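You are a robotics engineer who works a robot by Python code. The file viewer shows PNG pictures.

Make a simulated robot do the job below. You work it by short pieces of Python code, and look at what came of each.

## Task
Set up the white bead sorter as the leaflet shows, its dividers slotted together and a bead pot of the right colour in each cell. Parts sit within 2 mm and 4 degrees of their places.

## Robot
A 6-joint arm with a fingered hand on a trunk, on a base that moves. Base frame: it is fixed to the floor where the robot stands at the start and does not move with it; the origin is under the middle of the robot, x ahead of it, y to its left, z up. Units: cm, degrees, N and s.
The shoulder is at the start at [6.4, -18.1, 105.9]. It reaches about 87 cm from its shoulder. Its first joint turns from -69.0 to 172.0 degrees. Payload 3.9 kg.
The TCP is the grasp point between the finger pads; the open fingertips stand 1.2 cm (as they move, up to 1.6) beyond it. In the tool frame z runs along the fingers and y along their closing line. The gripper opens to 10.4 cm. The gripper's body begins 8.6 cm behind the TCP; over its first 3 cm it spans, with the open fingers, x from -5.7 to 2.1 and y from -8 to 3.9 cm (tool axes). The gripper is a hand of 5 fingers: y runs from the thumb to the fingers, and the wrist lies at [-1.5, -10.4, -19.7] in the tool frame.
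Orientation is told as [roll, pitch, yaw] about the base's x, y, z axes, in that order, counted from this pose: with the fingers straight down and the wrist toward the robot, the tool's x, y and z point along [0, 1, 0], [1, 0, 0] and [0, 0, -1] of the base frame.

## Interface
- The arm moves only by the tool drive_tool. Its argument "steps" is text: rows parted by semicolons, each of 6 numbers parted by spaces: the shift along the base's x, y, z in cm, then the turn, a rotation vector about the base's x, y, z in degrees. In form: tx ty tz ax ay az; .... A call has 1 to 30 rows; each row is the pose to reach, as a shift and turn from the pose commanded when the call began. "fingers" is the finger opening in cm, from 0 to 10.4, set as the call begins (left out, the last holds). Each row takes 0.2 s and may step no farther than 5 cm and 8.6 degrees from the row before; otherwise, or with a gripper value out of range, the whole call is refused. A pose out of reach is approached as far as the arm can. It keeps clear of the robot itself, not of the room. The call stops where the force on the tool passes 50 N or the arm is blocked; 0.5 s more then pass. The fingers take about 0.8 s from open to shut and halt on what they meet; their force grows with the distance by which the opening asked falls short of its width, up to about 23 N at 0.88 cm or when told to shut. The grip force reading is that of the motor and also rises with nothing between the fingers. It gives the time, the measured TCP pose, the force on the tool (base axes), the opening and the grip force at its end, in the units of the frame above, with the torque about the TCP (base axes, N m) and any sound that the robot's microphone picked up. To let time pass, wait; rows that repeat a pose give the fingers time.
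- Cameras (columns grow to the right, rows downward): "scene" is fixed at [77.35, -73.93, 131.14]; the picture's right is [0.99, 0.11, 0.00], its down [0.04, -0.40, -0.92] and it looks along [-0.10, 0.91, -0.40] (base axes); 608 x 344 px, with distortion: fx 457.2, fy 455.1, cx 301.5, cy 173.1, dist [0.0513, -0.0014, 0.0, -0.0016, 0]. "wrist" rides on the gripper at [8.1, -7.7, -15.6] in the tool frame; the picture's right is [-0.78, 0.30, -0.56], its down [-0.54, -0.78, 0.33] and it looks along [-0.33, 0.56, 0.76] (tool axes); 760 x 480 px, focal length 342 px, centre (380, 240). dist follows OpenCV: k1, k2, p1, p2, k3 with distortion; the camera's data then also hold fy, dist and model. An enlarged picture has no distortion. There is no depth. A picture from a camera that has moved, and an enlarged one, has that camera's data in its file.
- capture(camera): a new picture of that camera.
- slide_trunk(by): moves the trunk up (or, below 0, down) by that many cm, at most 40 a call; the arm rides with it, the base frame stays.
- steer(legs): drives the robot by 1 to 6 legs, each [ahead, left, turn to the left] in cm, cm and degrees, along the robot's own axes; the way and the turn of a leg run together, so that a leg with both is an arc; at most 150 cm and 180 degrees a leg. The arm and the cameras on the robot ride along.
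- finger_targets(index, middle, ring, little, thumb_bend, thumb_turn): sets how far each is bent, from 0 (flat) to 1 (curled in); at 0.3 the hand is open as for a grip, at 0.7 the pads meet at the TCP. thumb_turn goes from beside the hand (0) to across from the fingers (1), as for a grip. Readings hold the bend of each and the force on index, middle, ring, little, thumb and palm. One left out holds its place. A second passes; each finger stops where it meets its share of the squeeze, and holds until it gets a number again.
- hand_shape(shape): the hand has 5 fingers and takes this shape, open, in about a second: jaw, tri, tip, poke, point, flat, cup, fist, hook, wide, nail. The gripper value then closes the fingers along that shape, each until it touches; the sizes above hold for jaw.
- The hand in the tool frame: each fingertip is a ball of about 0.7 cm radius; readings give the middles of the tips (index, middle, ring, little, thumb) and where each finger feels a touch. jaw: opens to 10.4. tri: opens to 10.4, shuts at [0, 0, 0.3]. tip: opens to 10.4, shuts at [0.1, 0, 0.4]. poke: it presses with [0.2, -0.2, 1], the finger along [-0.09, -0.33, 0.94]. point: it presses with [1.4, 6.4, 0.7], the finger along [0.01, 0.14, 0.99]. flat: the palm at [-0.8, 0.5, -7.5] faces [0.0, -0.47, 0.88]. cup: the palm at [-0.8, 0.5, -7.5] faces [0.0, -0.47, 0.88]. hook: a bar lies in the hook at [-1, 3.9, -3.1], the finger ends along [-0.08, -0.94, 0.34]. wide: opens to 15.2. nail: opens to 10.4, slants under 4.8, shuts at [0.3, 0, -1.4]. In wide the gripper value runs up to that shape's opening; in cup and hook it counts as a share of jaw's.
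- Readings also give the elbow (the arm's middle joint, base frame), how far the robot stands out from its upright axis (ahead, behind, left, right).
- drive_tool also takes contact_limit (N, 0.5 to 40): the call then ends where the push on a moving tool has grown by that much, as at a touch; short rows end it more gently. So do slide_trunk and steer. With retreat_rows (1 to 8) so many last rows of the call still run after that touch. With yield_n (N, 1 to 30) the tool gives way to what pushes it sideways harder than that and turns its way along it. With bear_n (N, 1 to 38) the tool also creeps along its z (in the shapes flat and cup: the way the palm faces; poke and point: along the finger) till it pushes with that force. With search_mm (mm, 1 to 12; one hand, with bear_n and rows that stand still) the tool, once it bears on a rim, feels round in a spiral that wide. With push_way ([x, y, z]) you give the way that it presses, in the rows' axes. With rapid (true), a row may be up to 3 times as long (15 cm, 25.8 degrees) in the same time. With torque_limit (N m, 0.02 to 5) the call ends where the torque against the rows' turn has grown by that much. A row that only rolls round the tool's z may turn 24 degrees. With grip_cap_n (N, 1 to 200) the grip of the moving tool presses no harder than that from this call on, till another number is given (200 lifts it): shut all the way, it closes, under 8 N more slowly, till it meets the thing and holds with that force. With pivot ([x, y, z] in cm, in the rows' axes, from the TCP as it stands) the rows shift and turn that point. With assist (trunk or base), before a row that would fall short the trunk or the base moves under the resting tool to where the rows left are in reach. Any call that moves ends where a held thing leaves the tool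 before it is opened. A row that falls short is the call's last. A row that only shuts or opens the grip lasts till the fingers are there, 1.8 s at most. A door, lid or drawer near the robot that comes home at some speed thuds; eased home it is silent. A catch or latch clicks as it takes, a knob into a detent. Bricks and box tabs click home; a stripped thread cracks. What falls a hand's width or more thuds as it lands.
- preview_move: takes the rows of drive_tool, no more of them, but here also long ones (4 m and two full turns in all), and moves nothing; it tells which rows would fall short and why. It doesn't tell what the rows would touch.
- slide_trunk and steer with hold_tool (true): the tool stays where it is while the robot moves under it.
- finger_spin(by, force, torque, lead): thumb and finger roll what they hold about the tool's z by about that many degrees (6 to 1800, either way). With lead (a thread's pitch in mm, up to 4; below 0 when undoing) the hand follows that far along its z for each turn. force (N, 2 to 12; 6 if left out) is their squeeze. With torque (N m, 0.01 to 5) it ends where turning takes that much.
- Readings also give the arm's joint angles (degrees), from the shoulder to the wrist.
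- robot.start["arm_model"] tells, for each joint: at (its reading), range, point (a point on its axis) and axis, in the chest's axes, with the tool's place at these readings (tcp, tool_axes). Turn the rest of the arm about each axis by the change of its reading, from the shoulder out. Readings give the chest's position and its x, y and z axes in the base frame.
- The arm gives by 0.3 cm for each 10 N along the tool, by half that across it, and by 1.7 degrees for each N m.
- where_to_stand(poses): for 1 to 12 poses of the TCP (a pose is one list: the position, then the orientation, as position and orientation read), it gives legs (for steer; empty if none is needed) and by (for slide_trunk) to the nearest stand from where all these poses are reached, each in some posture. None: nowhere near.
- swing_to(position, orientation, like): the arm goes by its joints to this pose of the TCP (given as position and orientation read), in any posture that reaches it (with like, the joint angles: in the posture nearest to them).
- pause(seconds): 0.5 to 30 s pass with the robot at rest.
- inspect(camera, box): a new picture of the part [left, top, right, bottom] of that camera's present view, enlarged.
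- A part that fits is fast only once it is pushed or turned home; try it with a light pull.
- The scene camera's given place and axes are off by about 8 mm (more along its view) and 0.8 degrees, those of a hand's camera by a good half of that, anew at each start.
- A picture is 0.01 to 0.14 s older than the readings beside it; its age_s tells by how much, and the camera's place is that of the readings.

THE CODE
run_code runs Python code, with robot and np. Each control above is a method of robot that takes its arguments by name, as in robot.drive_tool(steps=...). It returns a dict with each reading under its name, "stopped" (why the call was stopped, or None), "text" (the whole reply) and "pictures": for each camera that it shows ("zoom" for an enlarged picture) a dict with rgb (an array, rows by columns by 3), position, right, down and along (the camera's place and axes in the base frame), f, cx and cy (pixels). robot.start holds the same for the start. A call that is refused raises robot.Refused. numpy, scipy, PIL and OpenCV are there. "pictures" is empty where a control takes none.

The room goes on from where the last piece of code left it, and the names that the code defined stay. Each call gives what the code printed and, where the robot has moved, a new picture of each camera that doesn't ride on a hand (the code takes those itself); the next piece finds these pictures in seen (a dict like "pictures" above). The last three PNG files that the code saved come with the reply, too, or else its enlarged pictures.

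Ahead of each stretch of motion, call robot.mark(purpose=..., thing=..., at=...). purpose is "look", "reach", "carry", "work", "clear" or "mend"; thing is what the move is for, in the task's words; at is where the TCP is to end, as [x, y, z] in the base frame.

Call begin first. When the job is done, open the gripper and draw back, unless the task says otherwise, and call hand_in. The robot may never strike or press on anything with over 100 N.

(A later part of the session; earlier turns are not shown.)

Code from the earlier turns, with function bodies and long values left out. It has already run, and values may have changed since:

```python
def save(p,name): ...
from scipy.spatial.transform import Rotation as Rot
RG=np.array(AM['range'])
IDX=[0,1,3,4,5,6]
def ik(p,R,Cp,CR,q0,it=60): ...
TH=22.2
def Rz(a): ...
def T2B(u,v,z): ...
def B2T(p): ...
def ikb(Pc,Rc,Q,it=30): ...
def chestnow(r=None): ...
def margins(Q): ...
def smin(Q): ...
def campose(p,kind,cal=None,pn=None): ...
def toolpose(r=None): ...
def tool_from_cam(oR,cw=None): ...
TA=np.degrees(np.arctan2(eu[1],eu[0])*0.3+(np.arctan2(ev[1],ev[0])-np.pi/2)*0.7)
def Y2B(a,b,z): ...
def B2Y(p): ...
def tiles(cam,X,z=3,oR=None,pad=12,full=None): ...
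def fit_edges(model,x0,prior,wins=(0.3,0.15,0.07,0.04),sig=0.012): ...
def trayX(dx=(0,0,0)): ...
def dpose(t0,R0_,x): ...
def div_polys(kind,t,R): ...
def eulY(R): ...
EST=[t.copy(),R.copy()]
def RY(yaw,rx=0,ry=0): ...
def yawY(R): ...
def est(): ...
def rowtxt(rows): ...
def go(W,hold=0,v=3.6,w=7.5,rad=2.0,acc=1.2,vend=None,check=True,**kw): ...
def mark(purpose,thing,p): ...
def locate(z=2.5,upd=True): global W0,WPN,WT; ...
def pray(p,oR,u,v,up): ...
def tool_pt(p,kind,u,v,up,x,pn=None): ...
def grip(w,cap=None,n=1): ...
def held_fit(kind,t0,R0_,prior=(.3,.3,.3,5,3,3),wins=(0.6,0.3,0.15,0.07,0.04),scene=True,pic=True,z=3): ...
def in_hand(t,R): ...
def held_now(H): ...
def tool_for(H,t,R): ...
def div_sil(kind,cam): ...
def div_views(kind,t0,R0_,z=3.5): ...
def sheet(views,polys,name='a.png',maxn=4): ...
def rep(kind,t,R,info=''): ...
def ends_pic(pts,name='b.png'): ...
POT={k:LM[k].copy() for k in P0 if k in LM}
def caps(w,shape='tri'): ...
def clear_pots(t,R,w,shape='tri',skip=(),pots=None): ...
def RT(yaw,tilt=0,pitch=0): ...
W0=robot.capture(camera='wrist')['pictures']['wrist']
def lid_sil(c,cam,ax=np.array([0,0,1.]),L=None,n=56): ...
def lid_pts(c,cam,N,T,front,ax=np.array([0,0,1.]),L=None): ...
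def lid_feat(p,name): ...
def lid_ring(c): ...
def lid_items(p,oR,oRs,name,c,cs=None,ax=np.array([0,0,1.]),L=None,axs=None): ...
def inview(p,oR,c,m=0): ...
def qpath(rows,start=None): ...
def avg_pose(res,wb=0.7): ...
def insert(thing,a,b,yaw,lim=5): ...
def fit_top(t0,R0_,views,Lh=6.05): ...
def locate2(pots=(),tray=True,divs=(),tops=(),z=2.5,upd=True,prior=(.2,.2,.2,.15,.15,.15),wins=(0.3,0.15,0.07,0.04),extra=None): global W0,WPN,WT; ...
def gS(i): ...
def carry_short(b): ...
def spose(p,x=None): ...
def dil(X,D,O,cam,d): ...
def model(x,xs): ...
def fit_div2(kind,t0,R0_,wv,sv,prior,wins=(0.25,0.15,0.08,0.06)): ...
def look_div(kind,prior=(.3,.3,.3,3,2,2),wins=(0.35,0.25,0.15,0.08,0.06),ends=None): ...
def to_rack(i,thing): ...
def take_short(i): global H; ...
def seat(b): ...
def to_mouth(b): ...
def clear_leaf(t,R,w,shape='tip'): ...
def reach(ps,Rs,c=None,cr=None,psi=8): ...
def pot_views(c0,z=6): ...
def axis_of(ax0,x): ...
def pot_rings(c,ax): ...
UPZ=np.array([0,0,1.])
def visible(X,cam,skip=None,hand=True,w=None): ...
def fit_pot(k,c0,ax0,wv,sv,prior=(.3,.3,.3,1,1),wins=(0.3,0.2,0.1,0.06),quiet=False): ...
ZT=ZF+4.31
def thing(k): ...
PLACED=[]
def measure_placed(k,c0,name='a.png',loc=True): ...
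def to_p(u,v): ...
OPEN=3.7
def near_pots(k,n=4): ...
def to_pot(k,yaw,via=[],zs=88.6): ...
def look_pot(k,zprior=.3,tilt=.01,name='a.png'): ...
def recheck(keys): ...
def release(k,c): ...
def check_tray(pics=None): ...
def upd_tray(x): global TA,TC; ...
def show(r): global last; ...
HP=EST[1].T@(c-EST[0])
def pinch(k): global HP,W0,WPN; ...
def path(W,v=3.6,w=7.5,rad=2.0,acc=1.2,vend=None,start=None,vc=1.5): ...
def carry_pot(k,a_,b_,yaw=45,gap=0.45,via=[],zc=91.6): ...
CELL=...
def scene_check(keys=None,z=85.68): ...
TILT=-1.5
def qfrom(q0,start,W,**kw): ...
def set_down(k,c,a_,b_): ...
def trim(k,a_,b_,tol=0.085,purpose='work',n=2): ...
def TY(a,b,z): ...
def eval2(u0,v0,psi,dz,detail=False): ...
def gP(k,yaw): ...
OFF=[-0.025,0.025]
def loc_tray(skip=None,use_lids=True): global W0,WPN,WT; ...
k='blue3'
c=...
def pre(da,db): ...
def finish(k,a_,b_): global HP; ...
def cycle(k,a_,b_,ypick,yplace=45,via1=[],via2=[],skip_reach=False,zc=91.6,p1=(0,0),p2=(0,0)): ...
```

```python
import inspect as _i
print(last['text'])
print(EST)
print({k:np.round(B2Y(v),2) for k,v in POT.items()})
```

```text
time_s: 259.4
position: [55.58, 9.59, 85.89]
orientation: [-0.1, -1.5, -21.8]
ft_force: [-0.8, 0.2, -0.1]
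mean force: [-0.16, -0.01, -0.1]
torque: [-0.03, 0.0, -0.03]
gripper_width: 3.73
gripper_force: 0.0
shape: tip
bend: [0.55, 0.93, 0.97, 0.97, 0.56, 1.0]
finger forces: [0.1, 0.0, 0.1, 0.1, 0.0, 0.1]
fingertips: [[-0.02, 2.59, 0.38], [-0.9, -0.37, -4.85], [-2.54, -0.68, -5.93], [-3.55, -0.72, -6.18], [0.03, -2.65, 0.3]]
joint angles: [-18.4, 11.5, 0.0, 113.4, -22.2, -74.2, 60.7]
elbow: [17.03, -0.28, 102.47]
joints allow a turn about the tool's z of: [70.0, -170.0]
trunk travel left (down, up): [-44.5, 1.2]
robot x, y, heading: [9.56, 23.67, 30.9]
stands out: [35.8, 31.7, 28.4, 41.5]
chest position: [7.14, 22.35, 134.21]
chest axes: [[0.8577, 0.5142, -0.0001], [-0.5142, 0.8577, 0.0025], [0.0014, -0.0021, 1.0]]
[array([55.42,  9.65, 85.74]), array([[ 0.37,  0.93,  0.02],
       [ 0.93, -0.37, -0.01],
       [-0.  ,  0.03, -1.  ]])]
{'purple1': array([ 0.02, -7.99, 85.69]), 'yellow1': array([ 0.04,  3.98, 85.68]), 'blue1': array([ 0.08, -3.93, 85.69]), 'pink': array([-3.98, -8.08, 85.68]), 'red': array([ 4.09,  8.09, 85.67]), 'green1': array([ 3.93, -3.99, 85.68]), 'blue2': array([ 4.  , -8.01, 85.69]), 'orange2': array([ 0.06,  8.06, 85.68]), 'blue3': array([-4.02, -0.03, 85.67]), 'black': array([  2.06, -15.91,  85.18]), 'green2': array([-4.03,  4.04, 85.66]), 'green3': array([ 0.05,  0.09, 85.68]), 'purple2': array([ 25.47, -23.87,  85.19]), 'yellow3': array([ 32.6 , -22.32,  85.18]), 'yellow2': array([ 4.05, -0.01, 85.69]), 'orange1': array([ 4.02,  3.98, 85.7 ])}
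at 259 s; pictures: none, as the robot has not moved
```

```python
res=[]
for u0 in (17,18,19):
  for v0 in (-6,-4,-2,0,2):
    for psi in (30,35,40,45):
        m=eval2(u0,v0,psi,27,False);res.append((m.min(),u0,v0,psi,m.round(0)))
res.sort(key=lambda x:-x[0])
for x in res[:14]: print(x)
eval2(18.5,-3,40,27,True)
```

```text
(np.float64(6.593962307117977), 18, -2, 40, array([ 8., 11.,  7., 11.]))
(np.float64(6.572610826989802), 18, -4, 40, array([11., 13.,  7.,  8.]))
(np.float64(6.094280608927358), 19, -2, 35, array([ 7., 21.,  6.,  6.]))
(np.float64(5.7946787659305805), 17, -4, 40, array([ 6., 15.,  8., 11.]))
(np.float64(5.541267572485083), 19, -2, 40, array([12.,  7.,  6., 11.]))
(np.float64(5.355406664416346), 19, -4, 40, array([14., 10.,  6.,  5.]))
(np.float64(4.364102145895429), 19, 0, 35, array([ 4., 18.,  6., 12.]))
(np.float64(3.6918905245391938), 17, -6, 40, array([ 9., 18.,  8.,  4.]))
(np.float64(2.4909823802959616), 19, 0, 40, array([ 9.,  4.,  2., 10.]))
(np.float64(2.4802058680847385), 17, -2, 40, array([ 2., 13.,  8., 12.]))
(np.float64(1.8358828150499191), 18, -2, 35, array([ 2., 22.,  7.,  8.]))
(np.float64(1.5912830338177475), 18, 0, 40, array([ 4.,  8.,  2., 10.]))
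(np.float64(1.517721321327361), 17, -6, 45, array([13.,  2.,  7., 11.]))
(np.float64(1.108242994316285), 18, -4, 35, array([ 6., 24.,  8.,  1.]))
yellow3 [-25, -10, 5, 15] [11.  9.  2. -8.] [ 12.  48.  46.  22. -43.  48.]
purple2 [-45, -20, 0, 20, 45] [ 10. -10. -13.  -9.  -4.] [-11.  53.  69.  17. -59.  86.]
c8 [45, -45] [  6. -30.] [-38.  19. 129.  10. -53.   8.]
c-4 [45, -45] [-30.  10.] [-35.   9. 123. -30. -88.  91.]
at 259 s; pictures: none, as the robot has not moved
```

```python
def predict(u0,v0,psi):
    bx,by,bh=last['robot x, y, heading'];b0=np.array([bx,by,0]);b1=T2B(u0,v0,0);dR=Rz(TH+psi-bh)
    c,cr=chestnow();return b1+dR@(c-b0),dR@cr,b0,b1,dR
def qsim(q0,start,W,c,cr):
    rows=path(W,3.6,7.5,1.2,vend=0.5,start=start);p0,R0_=start;q=np.array(q0);Q=[];E=[]
    for r_ in rows:
        q,e=ik(p0+r_[:3],Rot.from_rotvec(np.radians(r_[3:])).as_matrix()@R0_,c,cr,q);Q.append(q);E.append(e)
    Q=np.array(Q);print('   rows',len(rows),'max e %.2f'%max(E),'margin %.0f'%margins(Q).min(),'smin %.1f'%smin(Q).min(),'max dq',np.abs(np.diff(Q,axis=0)).max(0).round(0),'end',Q[-1].round(0),'min',Q.min(0).round(0),'max',Q.max(0).round(0));return Q[-1]
for st in [(18,-3,40),(18.5,-2.5,38),(18,-3.5,39)]:
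    print(st)
    c,cr,b0,b1,dR=predict(*st)
    p=np.r_[EST[0][:2],91];s=(b1+dR@(p-b0),dR@EST[1]);print('  hand after steer',B2Y(s[0]))
    q=np.array(last['joint angles'])[IDX]
    for k,yp,a_,b_,yl in [('purple2',-45,-4,-4,-45),('yellow3',-20,-4,8,45)]:
        g,Rg=gP(k,yp);print(k,clear_pots(g,Rg,OPEN,'tip',(k,)),clear_leaf(g,Rg,OPEN))
        W=[(np.r_[s[0][:2],max(88.6,s[0][2])+0.01],s[1]),(np.r_[g[:2],88.6],Rg),(g,Rg)];q=qsim(q,s,W,c,cr);s=(g,Rg)
        tp=Y2B(a_,b_,ZT);Rp=RT(yl,TILT)
        W=[(np.r_[g[:2],91],Rg),(np.r_[tp[:2],91],Rp),(tp,Rp)];q=qsim(q,s,W,c,cr);s=(tp,Rp)
        print('   place clear',clear_pots(tp,Rp,OPEN,'tip',(k,)))
print(RG)
```

```text
(18, -3, 40)
  hand after steer [ 6.55  6.02 91.  ]
purple2 {} 5.01
   rows 14 max e 0.02 margin 23 smin 3.5 max dq [5. 9. 7. 6. 4. 8.] end [-11.  53.  69.  16. -57.  87.] min [-32.  17.  69. -17. -84.  61.] max [-11.  64. 121.  22. -57. 104.]
   rows 17 max e 4.00 margin 12 smin 0.8 max dq [11. 17.  8. 12.  8. 14.] end [-36.  10. 123. -30. -87.  92.] min [-50.  10.  71. -30. -98.  88.] max [-14.  77. 132.  29. -58. 130.]
   place clear {'purple1': 0.24, 'blue1': 0.62, 'pink': 0.96, 'blue3': 0.53}
yellow3 {} 1.68
   rows 17 max e 0.01 margin 11 smin 1.0 max dq [10. 11. 10.  8.  8. 14.] end [ 10.  49.  46.  26. -38.  41.] min [-49.  11.  46. -30. -92.  41.] max [ 10.  74. 128.  29. -38. 122.]
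   rows 21 max e 19.62 margin 0 smin 0.3 max dq [19. 13.  9. 16.  9. 30.] end [-66. 112. 124. -43. -54. 138.] min [-66.  51.  50. -43. -54.  43.] max [  8. 112. 129.  33. -24. 138.]
   place clear {'orange2': 0.92, 'green2': 0.52}
(18.5, -2.5, 38)
  hand after steer [ 6.77  4.87 91.  ]
purple2 {} 5.01
   rows 14 max e 0.01 margin 23 smin 4.3 max dq [4. 8. 7. 6. 4. 8.] end [ -8.  51.  68.  14. -58.  84.] min [-28.  17.  68. -17. -84.  61.] max [ -8.  60. 121.  20. -58.  98.]
   rows 17 max e 2.84 margin 10 smin 0.3 max dq [16. 21.  8. 12.  9. 18.] end [-35.   9. 123. -31. -86.  90.] min [-50.   9.  71. -31. -96.  85.] max [-10.  80. 132.  28. -58. 129.]
   place clear {'purple1': 0.24, 'blue1': 0.62, 'pink': 0.96, 'blue3': 0.53}
yellow3 {} 1.68
   rows 17 max e 0.01 margin 11 smin 2.7 max dq [10. 11. 10.  8.  7. 13.] end [ 13.  48.  46.  25. -39.  39.] min [-41.   9.  46. -31. -91.  39.] max [ 13.  65. 128.  27. -39. 110.]
   rows 21 max e 19.86 margin 0 smin 0.0 max dq [20. 19.  9. 18. 10. 29.] end [-66. 114. 125. -43. -54. 138.] min [-66.  49.  49. -43. -54.  41.] max [ 10. 114. 129.  32. -26. 138.]
   place clear {'orange2': 0.92, 'green2': 0.52}
(18, -3.5, 39)
  hand after steer [ 6.41  4.7  91.  ]
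purple2 {} 5.01
   rows 14 max e 0.01 margin 23 smin 4.3 max dq [4. 8. 7. 6. 3. 8.] end [ -8.  51.  68.  14. -58.  85.] min [-28.  17.  68. -17. -84.  61.] max [ -8.  60. 121.  20. -58.  99.]
   rows 17 max e 2.62 margin 9 smin 0.3 max dq [14. 17.  8. 11.  7. 16.] end [-34.   8. 122. -32. -87.  90.] min [-45.   8.  71. -32. -98.  86.] max [-10.  78. 131.  27. -60. 125.]
   place clear {'purple1': 0.24, 'blue1': 0.62, 'pink': 0.96, 'blue3': 0.53}
yellow3 {} 1.68
   rows 17 max e 0.01 margin 10 smin 3.0 max dq [10. 11. 10.  8.  7. 13.] end [ 12.  48.  46.  24. -39.  40.] min [-39.   9.  46. -31. -92.  40.] max [ 12.  64. 127.  27. -39. 109.]
   rows 21 max e 19.85 margin 0 smin 0.0 max dq [19. 15.  9. 13. 10. 27.] end [-66. 115. 125. -42. -55. 139.] min [-66.  49.  49. -42. -55.  42.] max [ 10. 115. 129.  31. -27. 139.]
   place clear {'orange2': 0.92, 'green2': 0.52}
[[ -66.  170.]
 [ -23.  147.]
 [   0.    0.]
 [   2.  144.]
 [-164.  164.]
 [-115.  115.]
 [-172.  172.]]
at 259 s; pictures: none, as the robot has not moved
```

```python
def batch_eval(q0,start,Ws,c,cr):
    RW=[path(W,3.6,7.5,1.2,vend=0.5,start=start) for W in Ws];n=max(len(r) for r in RW)
    A=np.array([np.vstack([r]+[r[-1:]]*(n-len(r))) for r in RW]);Q=np.tile(np.array(q0,float),(len(Ws),1))
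    E=np.zeros(len(Ws));M=np.full(len(Ws),99.);S=np.full(len(Ws),99.);D=np.zeros(len(Ws));TT=np.zeros(len(Ws))
    for i in range(n):
        P=(start[0]+A[:,i,:3]-c)@cr;Rs=cr.T@Rot.from_rotvec(np.radians(A[:,i,3:])).as_matrix()@start[1]
        Qn,e=ikb(P,Rs,Q.copy(),8);D=np.maximum(D,np.abs(Qn-Q).max(1));TT+=np.abs(Qn-Q).sum(1);Q=Qn
        E=np.maximum(E,e);M=np.minimum(M,margins(Q));S=np.minimum(S,smin(Q))
    return E,M,S,D,TT,np.array([len(r) for r in RW]),Q
def search_via(q0,start,goal,c,cr,z0=91,z1=91,N=250,seed=0,ys=(-45,45),zr=(91,91),spread=12,top=5):
    rng=np.random.default_rng(seed);A=B2Y(start[0]);Bq=B2Y(goal[0]);V=[];Ws=[]
    for i in range(N):
        s=rng.uniform(.25,.75);p=A+(Bq-A)*s+np.r_[rng.uniform(-spread,spread,2),0];v=(round(p[0]),round(p[1]),round(rng.uniform(*zr)),5*round(rng.uniform(*ys)/5))
        V.append(v);Ws.append([(np.r_[start[0][:2],z0],start[1]),(Y2B(*v[:3]),RT(v[3],TILT)),(np.r_[goal[0][:2],z1],goal[1]),goal])
    E,M,S,D,TT,n,Q=batch_eval(q0,start,Ws,c,cr)
    ok=(E<0.1)&(M>4)&(S>2.8);print('ok',ok.sum());sc=np.where(ok,TT+n*10-np.minimum(S,5)*40,1e5-S*10+E*100)
    for i in np.argsort(sc)[:top]: print('  ',V[i],'e %.2f m %.0f s %.1f dq %.0f travel %.0f rows %d'%(E[i],M[i],S[i],D[i],TT[i],n[i]),Q[i].round(0))
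    i=np.argmin(sc);return V[i],Q[i]
c,cr,b0,b1,dR=predict(18,-3.5,39)
gp=gP('purple2',-45);gy=gP('yellow3',-20);t1=(Y2B(-4,-4,ZT),RT(-45,TILT));t2=(Y2B(-4,8,ZT),RT(45,TILT))
v1,q1=search_via([-8,51,68,14,-58,85],gp,t1,c,cr,ys=(-50,0))
v2,q2=search_via(q1,t1,gy,c,cr,z0=88.6,z1=88.6,ys=(-50,0),zr=(89,89))
v3,q3=search_via(q2,gy,t2,c,cr,ys=(-40,50),spread=15,N=400)
```

```text
ok 24
   (19, -10, 91, -50) e 0.00 m 9 s 4.3 dq 8 travel 341 rows 18 [-34.   8. 122. -32. -87.  90.]
   (21, -10, 91, -45) e 0.00 m 9 s 4.4 dq 8 travel 344 rows 20 [-34.   8. 122. -32. -87.  90.]
   (22, -9, 91, -25) e 0.00 m 9 s 4.2 dq 9 travel 341 rows 20 [-34.   8. 122. -32. -87.  90.]
   (19, -6, 91, -40) e 0.00 m 9 s 4.3 dq 7 travel 344 rows 20 [-34.   8. 122. -32. -87.  90.]
   (21, -6, 91, -30) e 0.00 m 9 s 4.3 dq 7 travel 346 rows 20 [-34.   8. 122. -32. -87.  90.]
ok 105
   (17, -7, 89, -35) e 0.00 m 10 s 4.5 dq 11 travel 364 rows 17 [ 12.  48.  46.  24. -39.  40.]
   (16, -7, 89, -20) e 0.00 m 10 s 4.5 dq 10 travel 364 rows 17 [ 12.  48.  46.  24. -39.  40.]
   (21, -9, 89, -30) e 0.00 m 10 s 4.5 dq 10 travel 365 rows 17 [ 12.  48.  46.  24. -39.  40.]
   (15, -6, 89, -10) e 0.00 m 10 s 4.5 dq 10 travel 365 rows 17 [ 12.  48.  46.  24. -39.  40.]
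   (17, -4, 89, -30) e 0.00 m 10 s 4.5 dq 9 travel 356 rows 18 [ 12.  48.  46.  24. -39.  40.]
ok 88
   (24, 0, 91, 5) e 0.00 m 7 s 4.1 dq 9 travel 337 rows 22 [-38.  20. 129.  11. -51.   7.]
   (21, 1, 91, 10) e 0.00 m 7 s 4.2 dq 8 travel 339 rows 22 [-38.  20. 129.  11. -51.   7.]
   (17, 2, 91, 10) e 0.00 m 7 s 4.2 dq 9 travel 353 rows 21 [-38.  20. 129.  11. -51.   7.]
   (19, 1, 91, 15) e 0.00 m 7 s 4.0 dq 8 travel 338 rows 22 [-38.  20. 129.  11. -51.   7.]
   (13, 6, 91, 25) e 0.00 m 7 s 4.3 dq 8 travel 361 rows 22 [-38.  20. 129.  11. -51.   7.]
at 259 s; pictures: none, as the robot has not moved
```

```python
p=np.r_[EST[0][:2],91.0];mark('clear',thing('green2'),p);r=go([(p,EST[1])],vend=0.8)
assert not r['stopped']
c,cr,b0,b1,dR=predict(18,-3.5,39);bh=last['robot x, y, heading'][2];th=TH+39-bh
d=Rz(-bh)@(b1-b0);leg=(np.radians(th)/2/np.sin(np.radians(th)/2))*(Rz(-th/2)@d);print('leg',leg,th)
mark('reach',thing('purple2'),b1+dR@(p-b0))
r=robot.steer(legs=[[round(float(leg[0]),2),round(float(leg[1]),2),round(float(th),1)]]);show(r);EST[:]=toolpose()
print(r['text']);x,y,h=r['robot x, y, heading'];print('T',B2T(np.array([x,y,0])),h-TH)
```

```text
> stop None t 260.7 Y [-4.08  3.58 91.06] F [-0.2, -0.6, -0.3] w 3.73 ff [0.1, 0.0, 0.0, 0.0, 0.0, 0.0] 
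leg [ -8.73 -20.26   0.  ] 30.300000000000004
  > stop None t 263.6 Y [ 6.65  4.35 91.08] F [0.3, -0.1, 0.8] w 3.73 ff [0.0, 0.0, 0.0, 0.0, 0.0, 0.0] 
time_s: 263.6
position: [65.02, 14.37, 91.08]
orientation: [-0.1, -1.5, 8.5]
ft_force: [0.3, -0.1, 0.8]
torque: [0.02, 0.01, 0.0]
gripper_width: 3.73
gripper_force: 0.1
shape: tip
bend: [0.55, 0.93, 0.95, 0.96, 0.56, 1.0]
finger forces: [0.0, 0.0, 0.0, 0.0, 0.0, 0.0]
fingertips: [[-0.02, 2.59, 0.38], [-0.9, -0.37, -4.85], [-2.52, -0.72, -5.6], [-3.55, -0.72, -6.18], [0.03, -2.65, 0.3]]
joint angles: [-17.3, 13.9, 0.0, 122.4, -19.5, -84.0, 57.9]
elbow: [38.27, -13.54, 102.68]
trunk travel left (down, up): [-44.5, 1.2]
robot x, y, heading: [18.29, 3.85, 61.4]
stands out: [35.8, 31.7, 29.3, 41.5]
chest position: [16.97, 1.04, 134.2]
chest axes: [[0.4808, 0.8769, -0.0001], [-0.8769, 0.4808, 0.0024], [0.0022, -0.0011, 1.0]]
T [18.39 -3.35  0.  ] 39.2
at 264 s; pictures: scene
```

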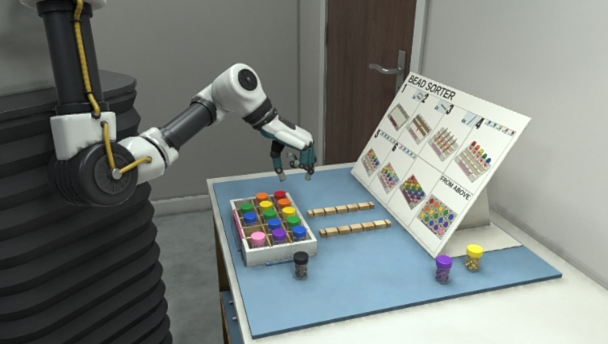

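```python
try:
    print(loc_tray())
except Exception as e: print('err',e)
save(W0['rgb'],'w.png') if False else None
from PIL import Image
Image.fromarray(W0['rgb']).save('w.png')
print(B2Y(EST[0]),B2Y(last['position']))
c,cr=chestnow();q=np.array(last['joint angles'])[IDX]
g,Rg=gP('purple2',-45)
for via in ([],[(Y2B(19,-10,90),RT(-35,TILT))]):
    q1=qsim(q,tuple(EST),via+[(np.r_[g[:2],88.8],Rg),(g,Rg)],c,cr)
v1,q1=search_via(q1,gp,t1,c,cr,ys=(-50,0))
v2,q2=search_via(q1,t1,gy,c,cr,z0=88.6,z1=88.6,ys=(-50,0),zr=(89,89))
v3,q3=search_via(q2,gy,t2,c,cr,ys=(-40,50),spread=15,N=400)
```

```text
locate [-0.09  0.12 -0.06 -0.17 -0.03 -0.01] 377 275 7 | diff to EST [ 0.07  0.23 -0.09]
0.7294429708222812
[ 6.72  4.58 90.99] [ 6.65  4.35 91.08]
   rows 14 max e 0.01 margin 22 smin 4.2 max dq [4. 8. 7. 6. 4. 8.] end [ -9.  51.  70.  14. -59.  86.] min [-28.  17.  70. -18. -84.  60.] max [ -9.  61. 121.  20. -59.  99.]
   rows 14 max e 0.01 margin 22 smin 5.2 max dq [3. 7. 6. 5. 4. 7.] end [ -9.  51.  70.  14. -59.  86.] min [-20.  16.  70. -18. -85.  60.] max [ -9.  59. 121.  20. -59.  95.]
ok 25
   (19, -10, 91, -50) e 0.00 m 7 s 4.2 dq 8 travel 344 rows 18 [-34.   7. 122. -33. -86.  89.]
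   (21, -10, 91, -45) e 0.00 m 7 s 4.2 dq 8 travel 346 rows 20 [-34.   7. 122. -33. -86.  89.]
   (22, -9, 91, -25) e 0.00 m 7 s 4.1 dq 9 travel 342 rows 20 [-34.   7. 122. -33. -86.  89.]
   (19, -6, 91, -40) e 0.00 m 7 s 4.2 dq 7 travel 346 rows 20 [-34.   7. 122. -33. -86.  89.]
   (21, -6, 91, -30) e 0.00 m 7 s 4.2 dq 7 travel 349 rows 20 [-34.   7. 122. -33. -86.  89.]
ok 105
   (16, -7, 89, -20) e 0.00 m 8 s 4.7 dq 9 travel 359 rows 17 [ 11.  48.  48.  24. -40.  42.]
   (17, -7, 89, -35) e 0.00 m 8 s 4.7 dq 10 travel 360 rows 17 [ 11.  48.  48.  24. -40.  42.]
   (21, -9, 89, -30) e 0.00 m 8 s 4.7 dq 9 travel 360 rows 17 [ 11.  48.  48.  24. -40.  42.]
   (17, -4, 89, -30) e 0.00 m 8 s 4.7 dq 9 travel 351 rows 18 [ 11.  48.  48.  24. -40.  42.]
   (20, -9, 89, -30) e 0.00 m 8 s 4.7 dq 10 travel 361 rows 17 [ 11.  48.  48.  24. -40.  42.]
ok 88
   (24, 0, 91, 5) e 0.00 m 6 s 4.3 dq 9 travel 334 rows 22 [-38.  18. 129.  11. -52.   6.]
   (21, 1, 91, 10) e 0.00 m 7 s 4.3 dq 8 travel 335 rows 22 [-38.  18. 129.  11. -52.   6.]
   (17, 2, 91, 10) e 0.00 m 6 s 4.4 dq 9 travel 351 rows 21 [-38.  18. 129.  11. -52.   6.]
   (19, 1, 91, 15) e 0.00 m 7 s 4.1 dq 9 travel 336 rows 22 [-38.  18. 129.  11. -52.   6.]
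   (17, 7, 91, 35) e 0.00 m 6 s 4.4 dq 8 travel 350 rows 23 [-38.  18. 129.  11. -52.   6.]
at 264 s; pictures: w.png
```

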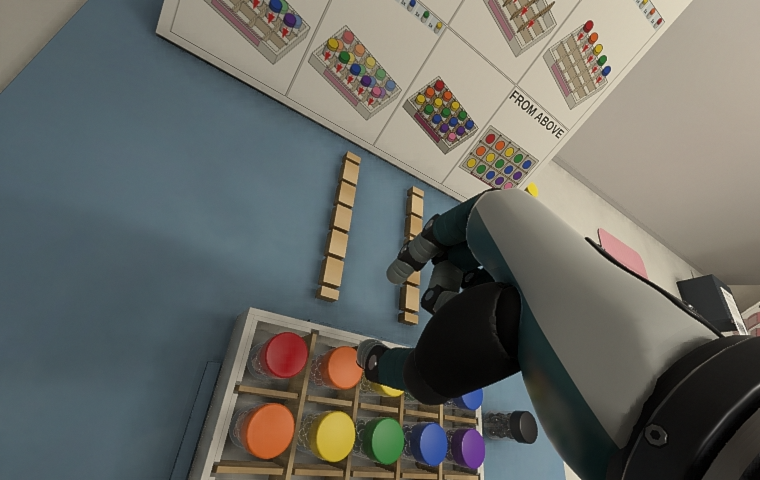

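```python
def to_pot2(k,yaw,pre_=[],zs=88.6):
    g,Rg=gP(k,yaw);print('clear',clear_pots(g,Rg,OPEN,'tip',(k,)),clear_leaf(g,Rg,OPEN))
    W=pre_+[(np.r_[g[:2],zs],Rg),(g,Rg)];rows=path(W,3.6,7.5,1.0,vend=0.5);qpath(rows)
    print('leaf clearance on path',min(clear_leaf(EST[0]+r_[:3],Rot.from_rotvec(np.radians(r_[3:])).as_matrix()@EST[1],OPEN) for r_ in rows))
    mark('reach',thing(k),g);r=go(W,rad=1.0,vend=0.5,fingers=OPEN)
    if r['stopped']: return False
    locate2([k]+near_pots(k,1),False,prior=(.2,.2,.2,.15,.15,.15))
    wv,sv=pot_views(POT[k]);c,ax=fit_pot(k,POT[k],UPZ,wv,sv,(.1,.1,.02,.01,.01));e=EST[1].T@(c-EST[0]);print('  lid in tool frame',e)
    POT[k]=c;sheet(wv[:1]+sv,pot_rings(c,ax),'b.png')
    return abs(e[0]-0.05)<0.22 and abs(e[1])<0.3 and -0.22<e[2]<0.1
print(to_pot2('purple2',-45,zs=88.8))
```

```text
clear {} 5.01
rows 14 max e 0.01 min margin 22 smin 4.2 max dq [4. 8. 7. 6. 4. 8.] end [ -9.  51.  70.  14. -59.  86.]
leaf clearance on path 5.01
  > stop None t 267.6 Y [ 25.42 -24.09  85.21] F [0.4, 0.0, 0.3] w 3.73 ff [0.1, 0.0, 0.1, 0.1, 0.1, 0.0] 
locate [ 0.01  0.17  0.01 -0.09  0.15  0.04] {'n': 168, 'inl': 165, 'sd': array([0.01, 0.01, 0.01, 0.14, 0.12, 0.09])} | diff to EST [-0.   -0.04  0.01] [ 0.03  0.31 -0.  ] | to reading [ 0.03  0.1  -0.05]
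EST [ 25.45 -23.98  85.16] yaw,rx,ry [-45.01  -1.04  -0.75]
purple2 lid [ 25.46 -23.88  85.2 ] tilt [-0.  0.] foot [ 25.46 -23.88  80.9 ] 105 104 sd [0.01 0.01 0.01 0.01 0.01]
  lid in tool frame [ 0.08 -0.07 -0.04]
True
at 268 s; pictures: scene, b.png
```

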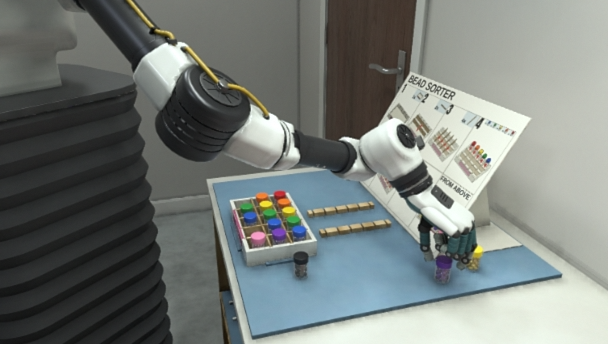

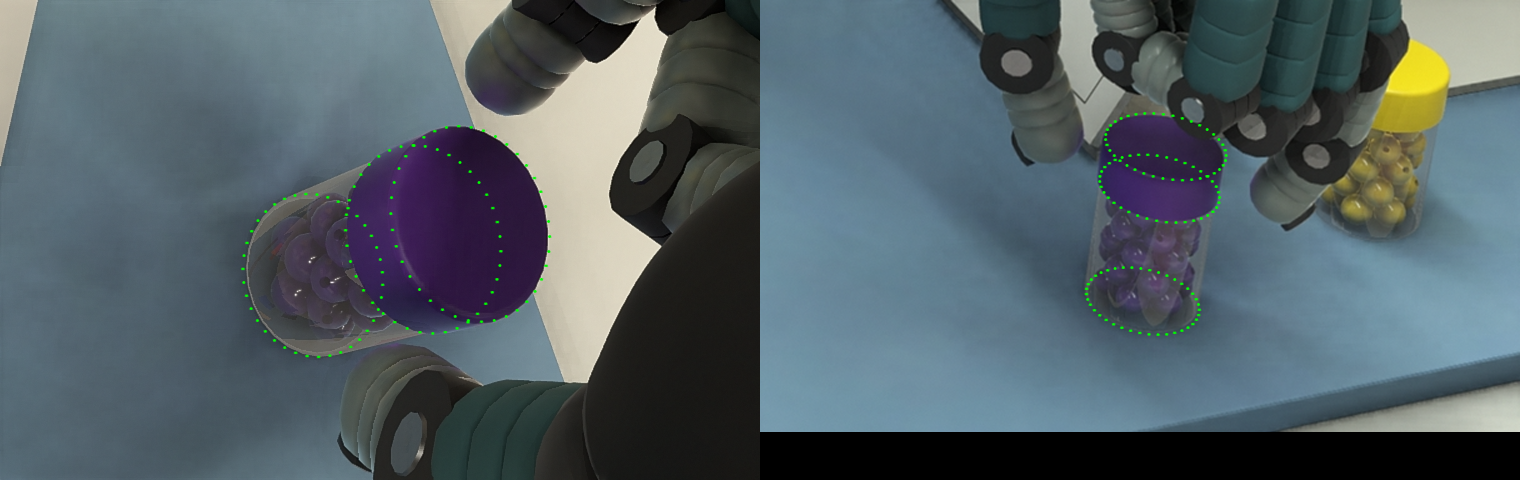

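```python
print(OFF,CELL.get('purple2'),CELL.get('yellow3'))
CELL['purple2']=np.array([-4,-4.]);CELL['yellow3']=np.array([-4,8.])
print(cycle('purple2',-4,-4,-45,-45,via2=[(Y2B(19,-9,91),RT(-45,TILT))],skip_reach=True,zc=91.0))
```

```text
[-0.025, 0.025] (-4, -4) (-4, 8)
  > stop None t 269.1 Y [ 25.46 -24.07  85.25] F [0.9, 1.0, -0.5] w 2.15 ff [7.1, 0.1, 0.0, 0.0, 7.2, 0.0] 
  tips [[0.14, 1.68, 0.36], [-0.86, -0.43, -5.35], [-2.47, -0.68, -6.16], [-3.69, -0.82, -6.73], [-0.01, -1.87, 0.28]]
  held at [ 0.06 -0.06 -0.04]
rows 19 max e 0.01 min margin 7 smin 4.0 max dq [5. 8. 6. 7. 6. 4.] end [-34.   7. 123. -33. -87.  89.]
  > stop None t 274.0 Y [-3.94 -4.14 86.24] F [0.1, -0.6, -0.5] w 2.12 ff [7.1, 0.0, 0.0, 0.0, 7.1, 0.0] 
locate [-0.03  0.11 -0.11 -0.12 -0.1  -0.04] 621 528 13 | diff to EST [-0.05 -0.04  0.  ]
purple2 lid [-4.04 -4.04 86.14] tilt [-0. -0.] foot [-4.04 -4.04 81.84] 71 67 sd [0.01 0.01 0.02 0.01 0.01]
  in hand [ 0.07 -0.06 -0.04] was [ 0.06 -0.06 -0.04]
  > stop None t 275.1 Y [-3.98 -4.12 85.64] F [1.0, 0.3, 0.3] w 2.12 ff [7.2, 0.0, 0.0, 0.0, 7.1, 0.1] 
locate [ 0.08  0.13  0.02 -0.11 -0.15 -0.03] 589 508 13 | diff to EST [ 0.05  0.06 -0.01]
purple2 lid [-3.97 -3.92 85.68] tilt [-0. -0.] foot [-3.97 -3.92 81.38] 59 56 sd [0.01 0.01 0.02 0.01 0.01]
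  in hand [ 0.07 -0.05 -0.05] was [ 0.07 -0.06 -0.04]
   standing error mm [0.5 0.5]
  > stop None t 276.5 Y [-3.99 -4.14 85.62] F [-0.3, -0.1, -0.8] w 3.54 ff [0.0, 0.0, 0.0, 0.0, 0.0, 0.1] 
  tips [[-0.03, 2.66, 0.43], [-0.95, -0.37, -4.85], [-2.43, -0.67, -5.86], [-3.58, -0.81, -6.28], [0.01, -2.69, 0.35]]
locate [ 0.06  0.12  0.01 -0.09 -0.15 -0.03] 587 509 13 | diff to EST [-0.03 -0.01 -0.02]
purple2 lid [-4.01 -3.94 85.67] tilt [-0. -0.] foot [-4.01 -3.94 81.37] 89 83 sd [0.01 0.01 0.01 0.01 0.01]
== purple2 error mm [-0.1  0.6] finger forces [0.0, 0.0, 0.0, 0.0, 0.0, 0.1]
True
at 276 s; pictures: scene, a.png, c.png
```

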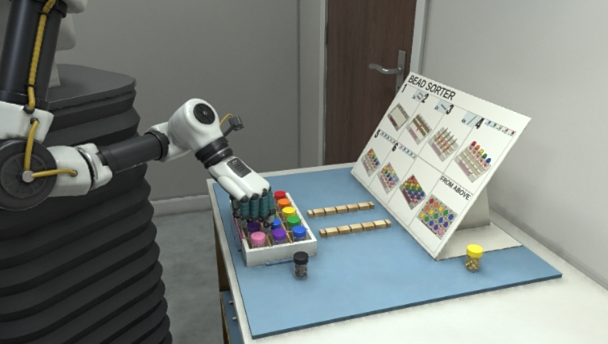

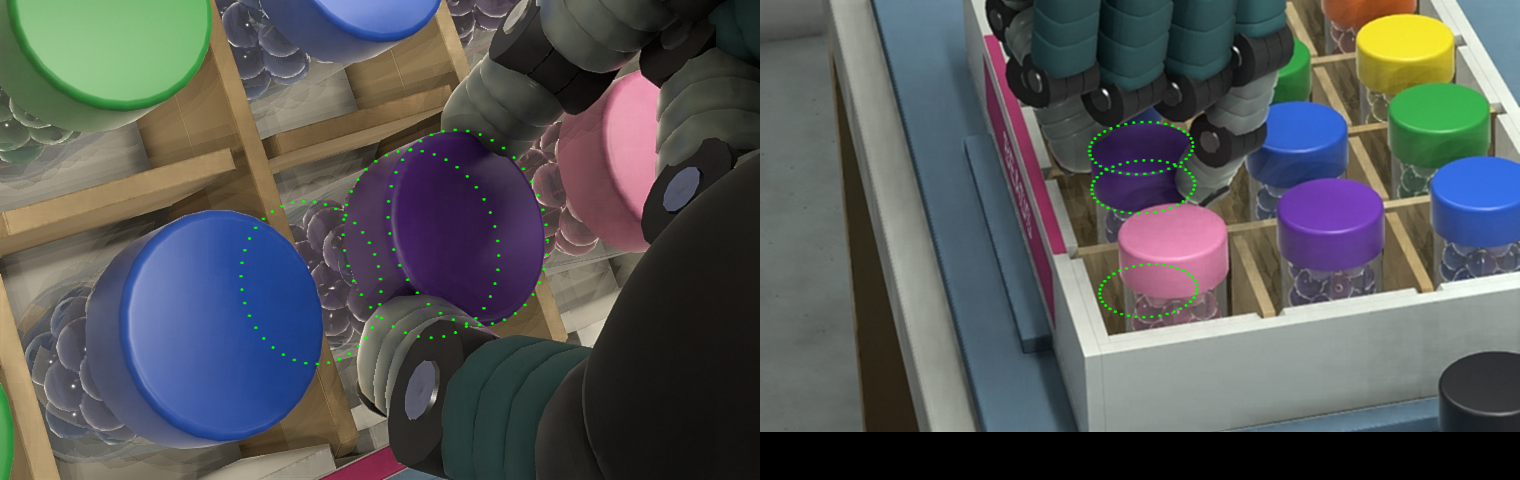

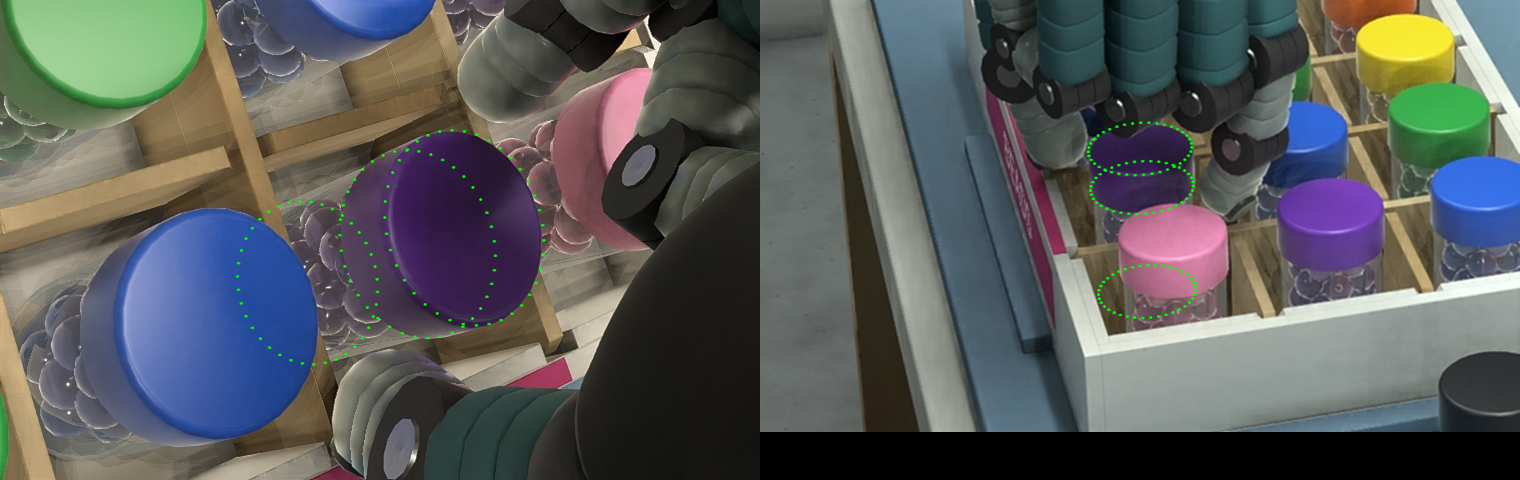

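```python
c,cr=chestnow();q=np.array(last['joint angles'])[IDX]
def leafpath(start,W,w=OPEN,rad=1.0):
    rows=path(W,3.6,7.5,rad,vend=0.5,start=start)
    return [clear_leaf(start[0]+r_[:3],Rot.from_rotvec(np.radians(r_[3:])).as_matrix()@start[1],w) for r_ in rows]
for yp in (-20,-15,-10):
    g,Rg=gP('yellow3',yp);print(yp)
    W=[(np.r_[EST[0][:2],88.6],EST[1]),(Y2B(17,-8,88.8),RT(-28,TILT)),(np.r_[g[:2],88.6],Rg),(g,Rg)]
    q1=qsim(q,tuple(EST),W,c,cr);print('   leaf',leafpath(tuple(EST),W)[-9:])
    for via in ([(Y2B(19,0,91),RT(10,TILT))],[(Y2B(21,-10,91),RT(-5,TILT)),(Y2B(13,4,91),RT(20,TILT))],[(Y2B(17,-2,91),RT(5,TILT))]):
        W=[(np.r_[g[:2],91],Rg)]+via+[(np.r_[t2[0][:2],91],t2[1]),t2]
        qsim(q1,(g,Rg),W,c,cr);print('   leaf',leafpath((g,Rg),W,2.15,1.3)[:12])
```

```text
-20
   rows 17 max e 0.01 margin 8 smin 4.7 max dq [ 7.  8.  9.  7.  6. 10.] end [ 11.  48.  48.  24. -40.  42.] min [-35.   8.  48. -33. -92.  42.] max [ 11.  56. 127.  27. -40.  93.]
   leaf [7.45, 5.11, 2.78, 0.45, 0.84, 1.68, 1.93, 1.81, 1.68]
   rows 21 max e 0.01 margin 6 smin 3.9 max dq [ 6.  7.  8.  2.  3. 10.] end [-38.  19. 129.  11. -51.   7.] min [-40.  19.  51.   9. -57.   7.] max [  9.  60. 138.  30. -42.  63.]
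   leaf [1.92, 2.19, 2.25, 1.34, -0.59, 1.0, 2.61, 4.23, 5.86, 7.5, 9.59, 12.6]
   rows 21 max e 0.01 margin 6 smin 2.4 max dq [ 9.  7.  9.  4.  3. 10.] end [-38.  19. 129.  11. -51.   7.] min [-40.  19.  51.  10. -58.   7.] max [  9.  70. 138.  30. -42.  85.]
   leaf [1.92, 2.19, 2.31, 1.66, 0.26, 2.33, 4.44, 6.54, 8.21, 9.78, 11.38, 13.0]
   rows 21 max e 0.02 margin 7 smin 3.4 max dq [ 7.  7.  8.  3.  3. 12.] end [-38.  19. 129.  11. -51.   7.] min [-40.  19.  51.   7. -56.   7.] max [  9.  63. 137.  30. -42.  72.]
   leaf [1.92, 2.18, 2.29, 1.67, -0.3, 1.49, 3.32, 5.17, 7.02, 8.89, 10.98, 13.78]
-15
   rows 17 max e 0.02 margin 8 smin 4.4 max dq [ 7.  8.  9.  7.  7. 12.] end [ 10.  49.  48.  30. -38.  34.] min [-35.   8.  48. -33. -92.  34.] max [ 10.  57. 127.  31. -38.  93.]
   leaf [7.43, 5.08, 2.73, 0.39, 0.65, 1.87, 2.17, 2.07, 1.97]
   rows 21 max e 0.01 margin 6 smin 3.9 max dq [ 6.  7.  8.  3.  3. 10.] end [-38.  19. 129.  11. -51.   7.] min [-40.  19.  51.   9. -57.   7.] max [  8.  61. 138.  34. -39.  61.]
   leaf [2.16, 2.35, 2.41, 1.19, -0.62, 0.99, 2.6, 4.23, 5.86, 7.51, 9.59, 12.6]
   rows 21 max e 0.01 margin 6 smin 2.3 max dq [ 9.  7.  9.  5.  3. 10.] end [-38.  19. 129.  11. -51.   7.] min [-40.  19.  51.  10. -58.   7.] max [  8.  70. 138.  34. -39.  85.]
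   leaf [2.16, 2.35, 2.47, 1.51, 0.2, 2.31, 4.43, 6.54, 8.21, 9.78, 11.38, 13.0]
   rows 21 max e 0.02 margin 7 smin 3.4 max dq [ 7.  7.  8.  4.  4. 12.] end [-38.  19. 129.  11. -51.   7.] min [-40.  19.  51.   7. -56.   7.] max [  8.  65. 137.  34. -39.  72.]
   leaf [2.15, 2.35, 2.45, 1.52, -0.38, 1.46, 3.31, 5.16, 7.02, 8.89, 10.98, 13.78]
-10
   rows 17 max e 0.02 margin 8 smin 4.0 max dq [ 8.  8.  9.  7.  8. 14.] end [ 10.  50.  48.  36. -36.  26.] min [-35.   8.  48. -33. -92.  26.] max [ 10.  58. 127.  37. -36.  93.]
   leaf [7.42, 5.05, 2.69, 0.34, 0.46, 2.06, 2.41, 2.33, 2.26]
   rows 21 max e 0.01 margin 6 smin 3.9 max dq [ 6.  7.  8.  4.  4. 10.] end [-38.  19. 129.  11. -51.   7.] min [-40.  19.  51.   9. -57.   7.] max [  7.  62. 138.  39. -38.  59.]
   leaf [2.4, 2.52, 2.57, 1.03, -0.64, 0.98, 2.61, 4.23, 5.87, 7.51, 9.59, 12.6]
   rows 21 max e 0.02 margin 6 smin 2.3 max dq [ 9.  7.  9.  6.  3. 12.] end [-38.  19. 129.  11. -51.   7.] min [-40.  19.  51.  10. -58.   7.] max [  7.  70. 138.  39. -38.  85.]
   leaf [2.4, 2.52, 2.62, 1.37, 0.17, 2.3, 4.42, 6.54, 8.21, 9.78, 11.38, 13.0]
   rows 21 max e 0.02 margin 7 smin 3.4 max dq [ 7.  7.  8.  4.  5. 12.] end [-38.  19. 129.  11. -51.   7.] min [-40.  19.  51.   7. -56.   7.] max [  7.  66. 137.  39. -38.  71.]
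   leaf [2.39, 2.51, 2.61, 1.37, -0.4, 1.45, 3.31, 5.17, 7.03, 8.89, 10.97, 13.78]
at 276 s; pictures: none, as the robot has not moved
```

```python
rng=np.random.default_rng(1)
g,Rg=gP('yellow3',-18)
def rank(q0,start,Ws,V,w,rad):
    E,M,S,D,TT,n,Q=batch_eval(q0,start,Ws,c,cr);ok=np.where((E<0.1)&(M>4)&(S>3.3))[0];print('ok',len(ok))
    out=[]
    for i in ok[np.argsort((TT+n*10-np.minimum(S,4.5)*40)[ok])][:120]:
        L=min(leafpath(start,Ws[i],w,rad))
        if L>1.6: out.append(i);print('  ',V[i],'m %.0f s %.1f dq %.0f travel %.0f rows %d leaf %.2f'%(M[i],S[i],D[i],TT[i],n[i],L),Q[i].round(0))
        if len(out)>=6: break
    return out
V=[[(int(rng.integers(10,22)),int(rng.integers(-10,-2)),91,5*int(rng.integers(-8,-3))),(int(rng.integers(22,29)),int(rng.integers(-23,-14)),int(rng.integers(90,93)),5*int(rng.integers(-6,-2)))] for _ in range(300)]
Ws=[[(np.r_[EST[0][:2],88.6],EST[1])]+[(Y2B(*v[:3]),RT(v[3],TILT)) for v in vv]+[(np.r_[g[:2],89.5],Rg),(g,Rg)] for vv in V]
o1=rank(q,tuple(EST),Ws,V,OPEN,1.0);VA=V
V=[[(int(rng.integers(23,30)),int(rng.integers(-23,-12)),int(rng.integers(91,94)),5*int(rng.integers(-5,0))),(int(rng.integers(14,24)),int(rng.integers(-4,6)),int(rng.integers(91,93)),5*int(rng.integers(-1,6)))] for _ in range(500)]
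Ws=[[(np.r_[g[:2],91],Rg)]+[(Y2B(*v[:3]),RT(v[3],TILT)) for v in vv]+[(np.r_[t2[0][:2],91],t2[1]),t2] for vv in V]
o2=rank([11,48,48,26,-39,39],(g,Rg),Ws,V,2.15,1.3);VB=V
```

```text
ok 111
   [(15, -6, 91, -30), (28, -20, 91, -30)] m 8 s 4.4 dq 15 travel 391 rows 18 leaf 1.80 [ 10.  48.  48.  26. -39.  39.]
   [(19, -7, 91, -40), (27, -19, 91, -30)] m 8 s 4.6 dq 16 travel 400 rows 18 leaf 1.80 [ 10.  48.  48.  26. -39.  39.]
   [(18, -9, 91, -35), (28, -20, 91, -25)] m 8 s 4.5 dq 15 travel 400 rows 18 leaf 1.80 [ 10.  48.  48.  26. -39.  39.]
   [(21, -10, 91, -25), (28, -22, 90, -30)] m 8 s 4.4 dq 13 travel 389 rows 19 leaf 1.80 [ 10.  48.  48.  26. -39.  39.]
   [(17, -5, 91, -25), (27, -20, 90, -25)] m 8 s 4.6 dq 15 travel 395 rows 19 leaf 1.80 [ 10.  48.  48.  26. -39.  39.]
   [(17, -7, 91, -40), (28, -22, 90, -25)] m 8 s 4.6 dq 15 travel 407 rows 18 leaf 1.80 [ 10.  48.  48.  26. -39.  39.]
ok 120
   [(29, -23, 91, -20), (20, 1, 91, 5)] m 6 s 4.2 dq 10 travel 412 rows 24 leaf 2.01 [-38.  19. 129.  11. -51.   7.]
   [(26, -18, 91, -25), (17, 4, 91, 25)] m 6 s 4.0 dq 14 travel 418 rows 23 leaf 1.67 [-38.  19. 129.  11. -51.   7.]
   [(28, -20, 92, -25), (16, 2, 91, 0)] m 7 s 3.9 dq 16 travel 433 rows 22 leaf 2.01 [-38.  19. 129.  11. -51.   7.]
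   [(29, -22, 92, -20), (21, 4, 91, 15)] m 7 s 3.9 dq 10 travel 412 rows 25 leaf 1.76 [-38.  19. 129.  11. -51.   7.]
   [(28, -20, 93, -25), (19, 0, 91, 5)] m 7 s 3.3 dq 17 travel 420 rows 22 leaf 2.01 [-38.  19. 129.  11. -51.   7.]
   [(29, -23, 91, -20), (22, -3, 92, -5)] m 7 s 3.5 dq 11 travel 420 rows 23 leaf 1.95 [-38.  19. 129.  11. -51.   7.]
at 276 s; pictures: none, as the robot has not moved
```

```python
pre_=[(np.r_[EST[0][:2],88.6],EST[1]),(Y2B(21,-10,91),RT(-27,TILT)),(Y2B(28,-22,90),RT(-23,TILT))]
print(to_pot2('yellow3',-18,pre_,zs=89.3))
```

```text
clear {} 1.8
rows 19 max e 0.02 min margin 8 smin 4.5 max dq [10.  9.  9.  8.  7. 13.] end [ 10.  48.  48.  26. -39.  39.]
leaf clearance on path 1.8
  > stop None t 281.4 Y [ 32.75 -22.48  85.28] F [0.0, 0.4, -1.0] w 3.54 ff [0.1, 0.1, 0.1, 0.0, 0.0, 0.1] 
locate [ 0.01  0.12  0.06 -0.01 -0.    0.  ] {'n': 45, 'inl': 45, 'sd': array([0.03, 0.03, 0.04, 0.15, 0.15, 0.15])} | diff to EST [0.14 0.03 0.07] [-0.04  0.15  0.06] | to reading [ 0.    0.13 -0.06]
EST [ 32.75 -22.35  85.22] yaw,rx,ry [-17.94  -0.5   -1.28]
yellow3 lid [ 32.59 -22.31  85.2 ] tilt [-0.  0.] foot [ 32.59 -22.31  80.9 ] 95 95 sd [0.01 0.01 0.01 0.01 0.01]
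  lid in tool frame [-0.01 -0.17  0.02]
True
at 281 s; pictures: scene, b.png
```

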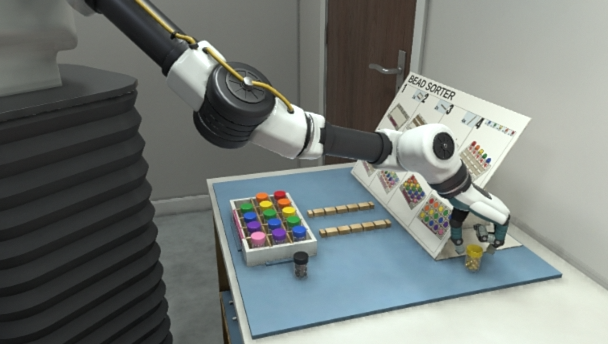

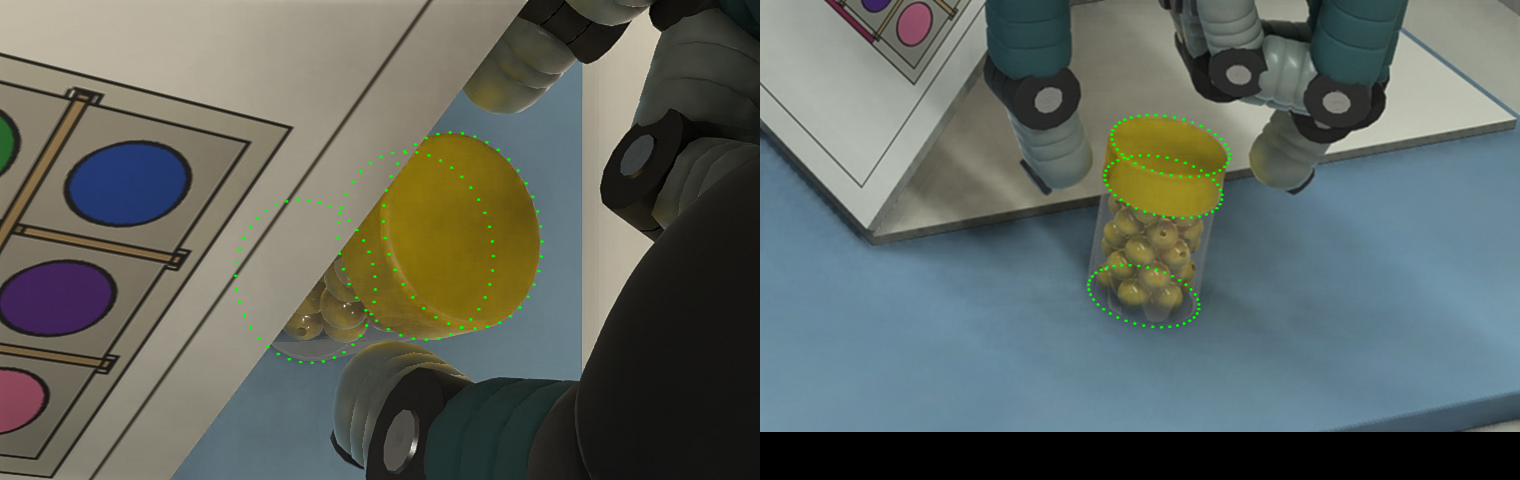

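```python
OFF=[-0.02,-0.02]
print(cycle('yellow3',-4,8,-18,45,via2=[(Y2B(28.5,-22.5,91),RT(-18,TILT)),(Y2B(20,1,91),RT(5,TILT))],skip_reach=True,zc=91.0))
```

```text
> stop None t 283.0 Y [ 32.74 -22.51  85.27] F [0.8, -0.3, 0.7] w 2.02 ff [7.3, 0.0, 0.1, 0.0, 7.5, 0.1] 
  tips [[0.15, 1.7, 0.37], [-0.83, -0.36, -5.34], [-2.48, -0.67, -6.27], [-3.62, -0.8, -6.7], [-0.01, -1.96, 0.22]]
  held at [ 0.03 -0.13  0.02]
rows 24 max e 0.01 min margin 6 smin 3.6 max dq [10.  6.  8.  3.  4. 10.] end [-38.  19. 130.  10. -52.   7.]
  > stop None t 289.1 Y [-3.95  7.96 86.16] F [0.3, -0.3, -0.1] w 2.02 ff [7.3, 0.0, 0.0, 0.0, 7.4, 0.0] 
locate [-0.03 -0.07 -0.   -0.02 -0.12 -0.04] 198 182 4 | diff to EST [-0.02  0.05 -0.11]
yellow3 lid [-4.03  8.09 86.01] tilt [ 0. -0.] foot [-4.03  8.09 81.71] 58 54 sd [0.02 0.01 0.02 0.01 0.01]
  in hand [ 0.06 -0.11  0.04] was [ 0.03 -0.13  0.02]
  > stop None t 289.9 Y [-3.99  7.89 85.88] F [0.2, -0.5, -0.3] w 2.02 ff [7.3, 0.1, 0.0, 0.1, 7.2, 0.0] 
locate [ 0.06  0.04 -0.08  0.06 -0.08 -0.08] 151 136 3 | diff to EST [-0.1  -0.03 -0.01]
yellow3 lid [-4.11  7.97 85.66] tilt [ 0. -0.] foot [-4.11  7.97 81.36] 52 49 sd [0.01 0.01 0.02 0.01 0.01]
  in hand [ 0.05 -0.1   0.05] was [ 0.06 -0.11  0.04]
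   standing error mm [-0.9 -0.1]
  > stop None t 291.2 Y [-3.97  7.9  85.89] F [-0.8, -0.2, 0.5] w 3.84 ff [0.0, 0.0, 0.1, 0.0, 0.0, 0.1] 
  tips [[-0.01, 2.59, 0.36], [-0.74, -0.28, -4.81], [-2.54, -0.69, -5.79], [-3.56, -0.72, -6.21], [0.1, -2.68, 0.3]]
locate [ 0.06  0.04 -0.09  0.07 -0.09 -0.08] 168 152 3 | diff to EST [0.02 0.01 0.  ]
yellow3 lid [-4.11  7.97 85.67] tilt [ 0. -0.] foot [-4.11  7.97 81.37] 80 73 sd [0.01 0.01 0.02 0.01 0.01]
== yellow3 error mm [-1.1 -0.3] finger forces [0.0, 0.0, 0.1, 0.0, 0.0, 0.1]
True
at 291 s; pictures: scene, a.png, c.png
```

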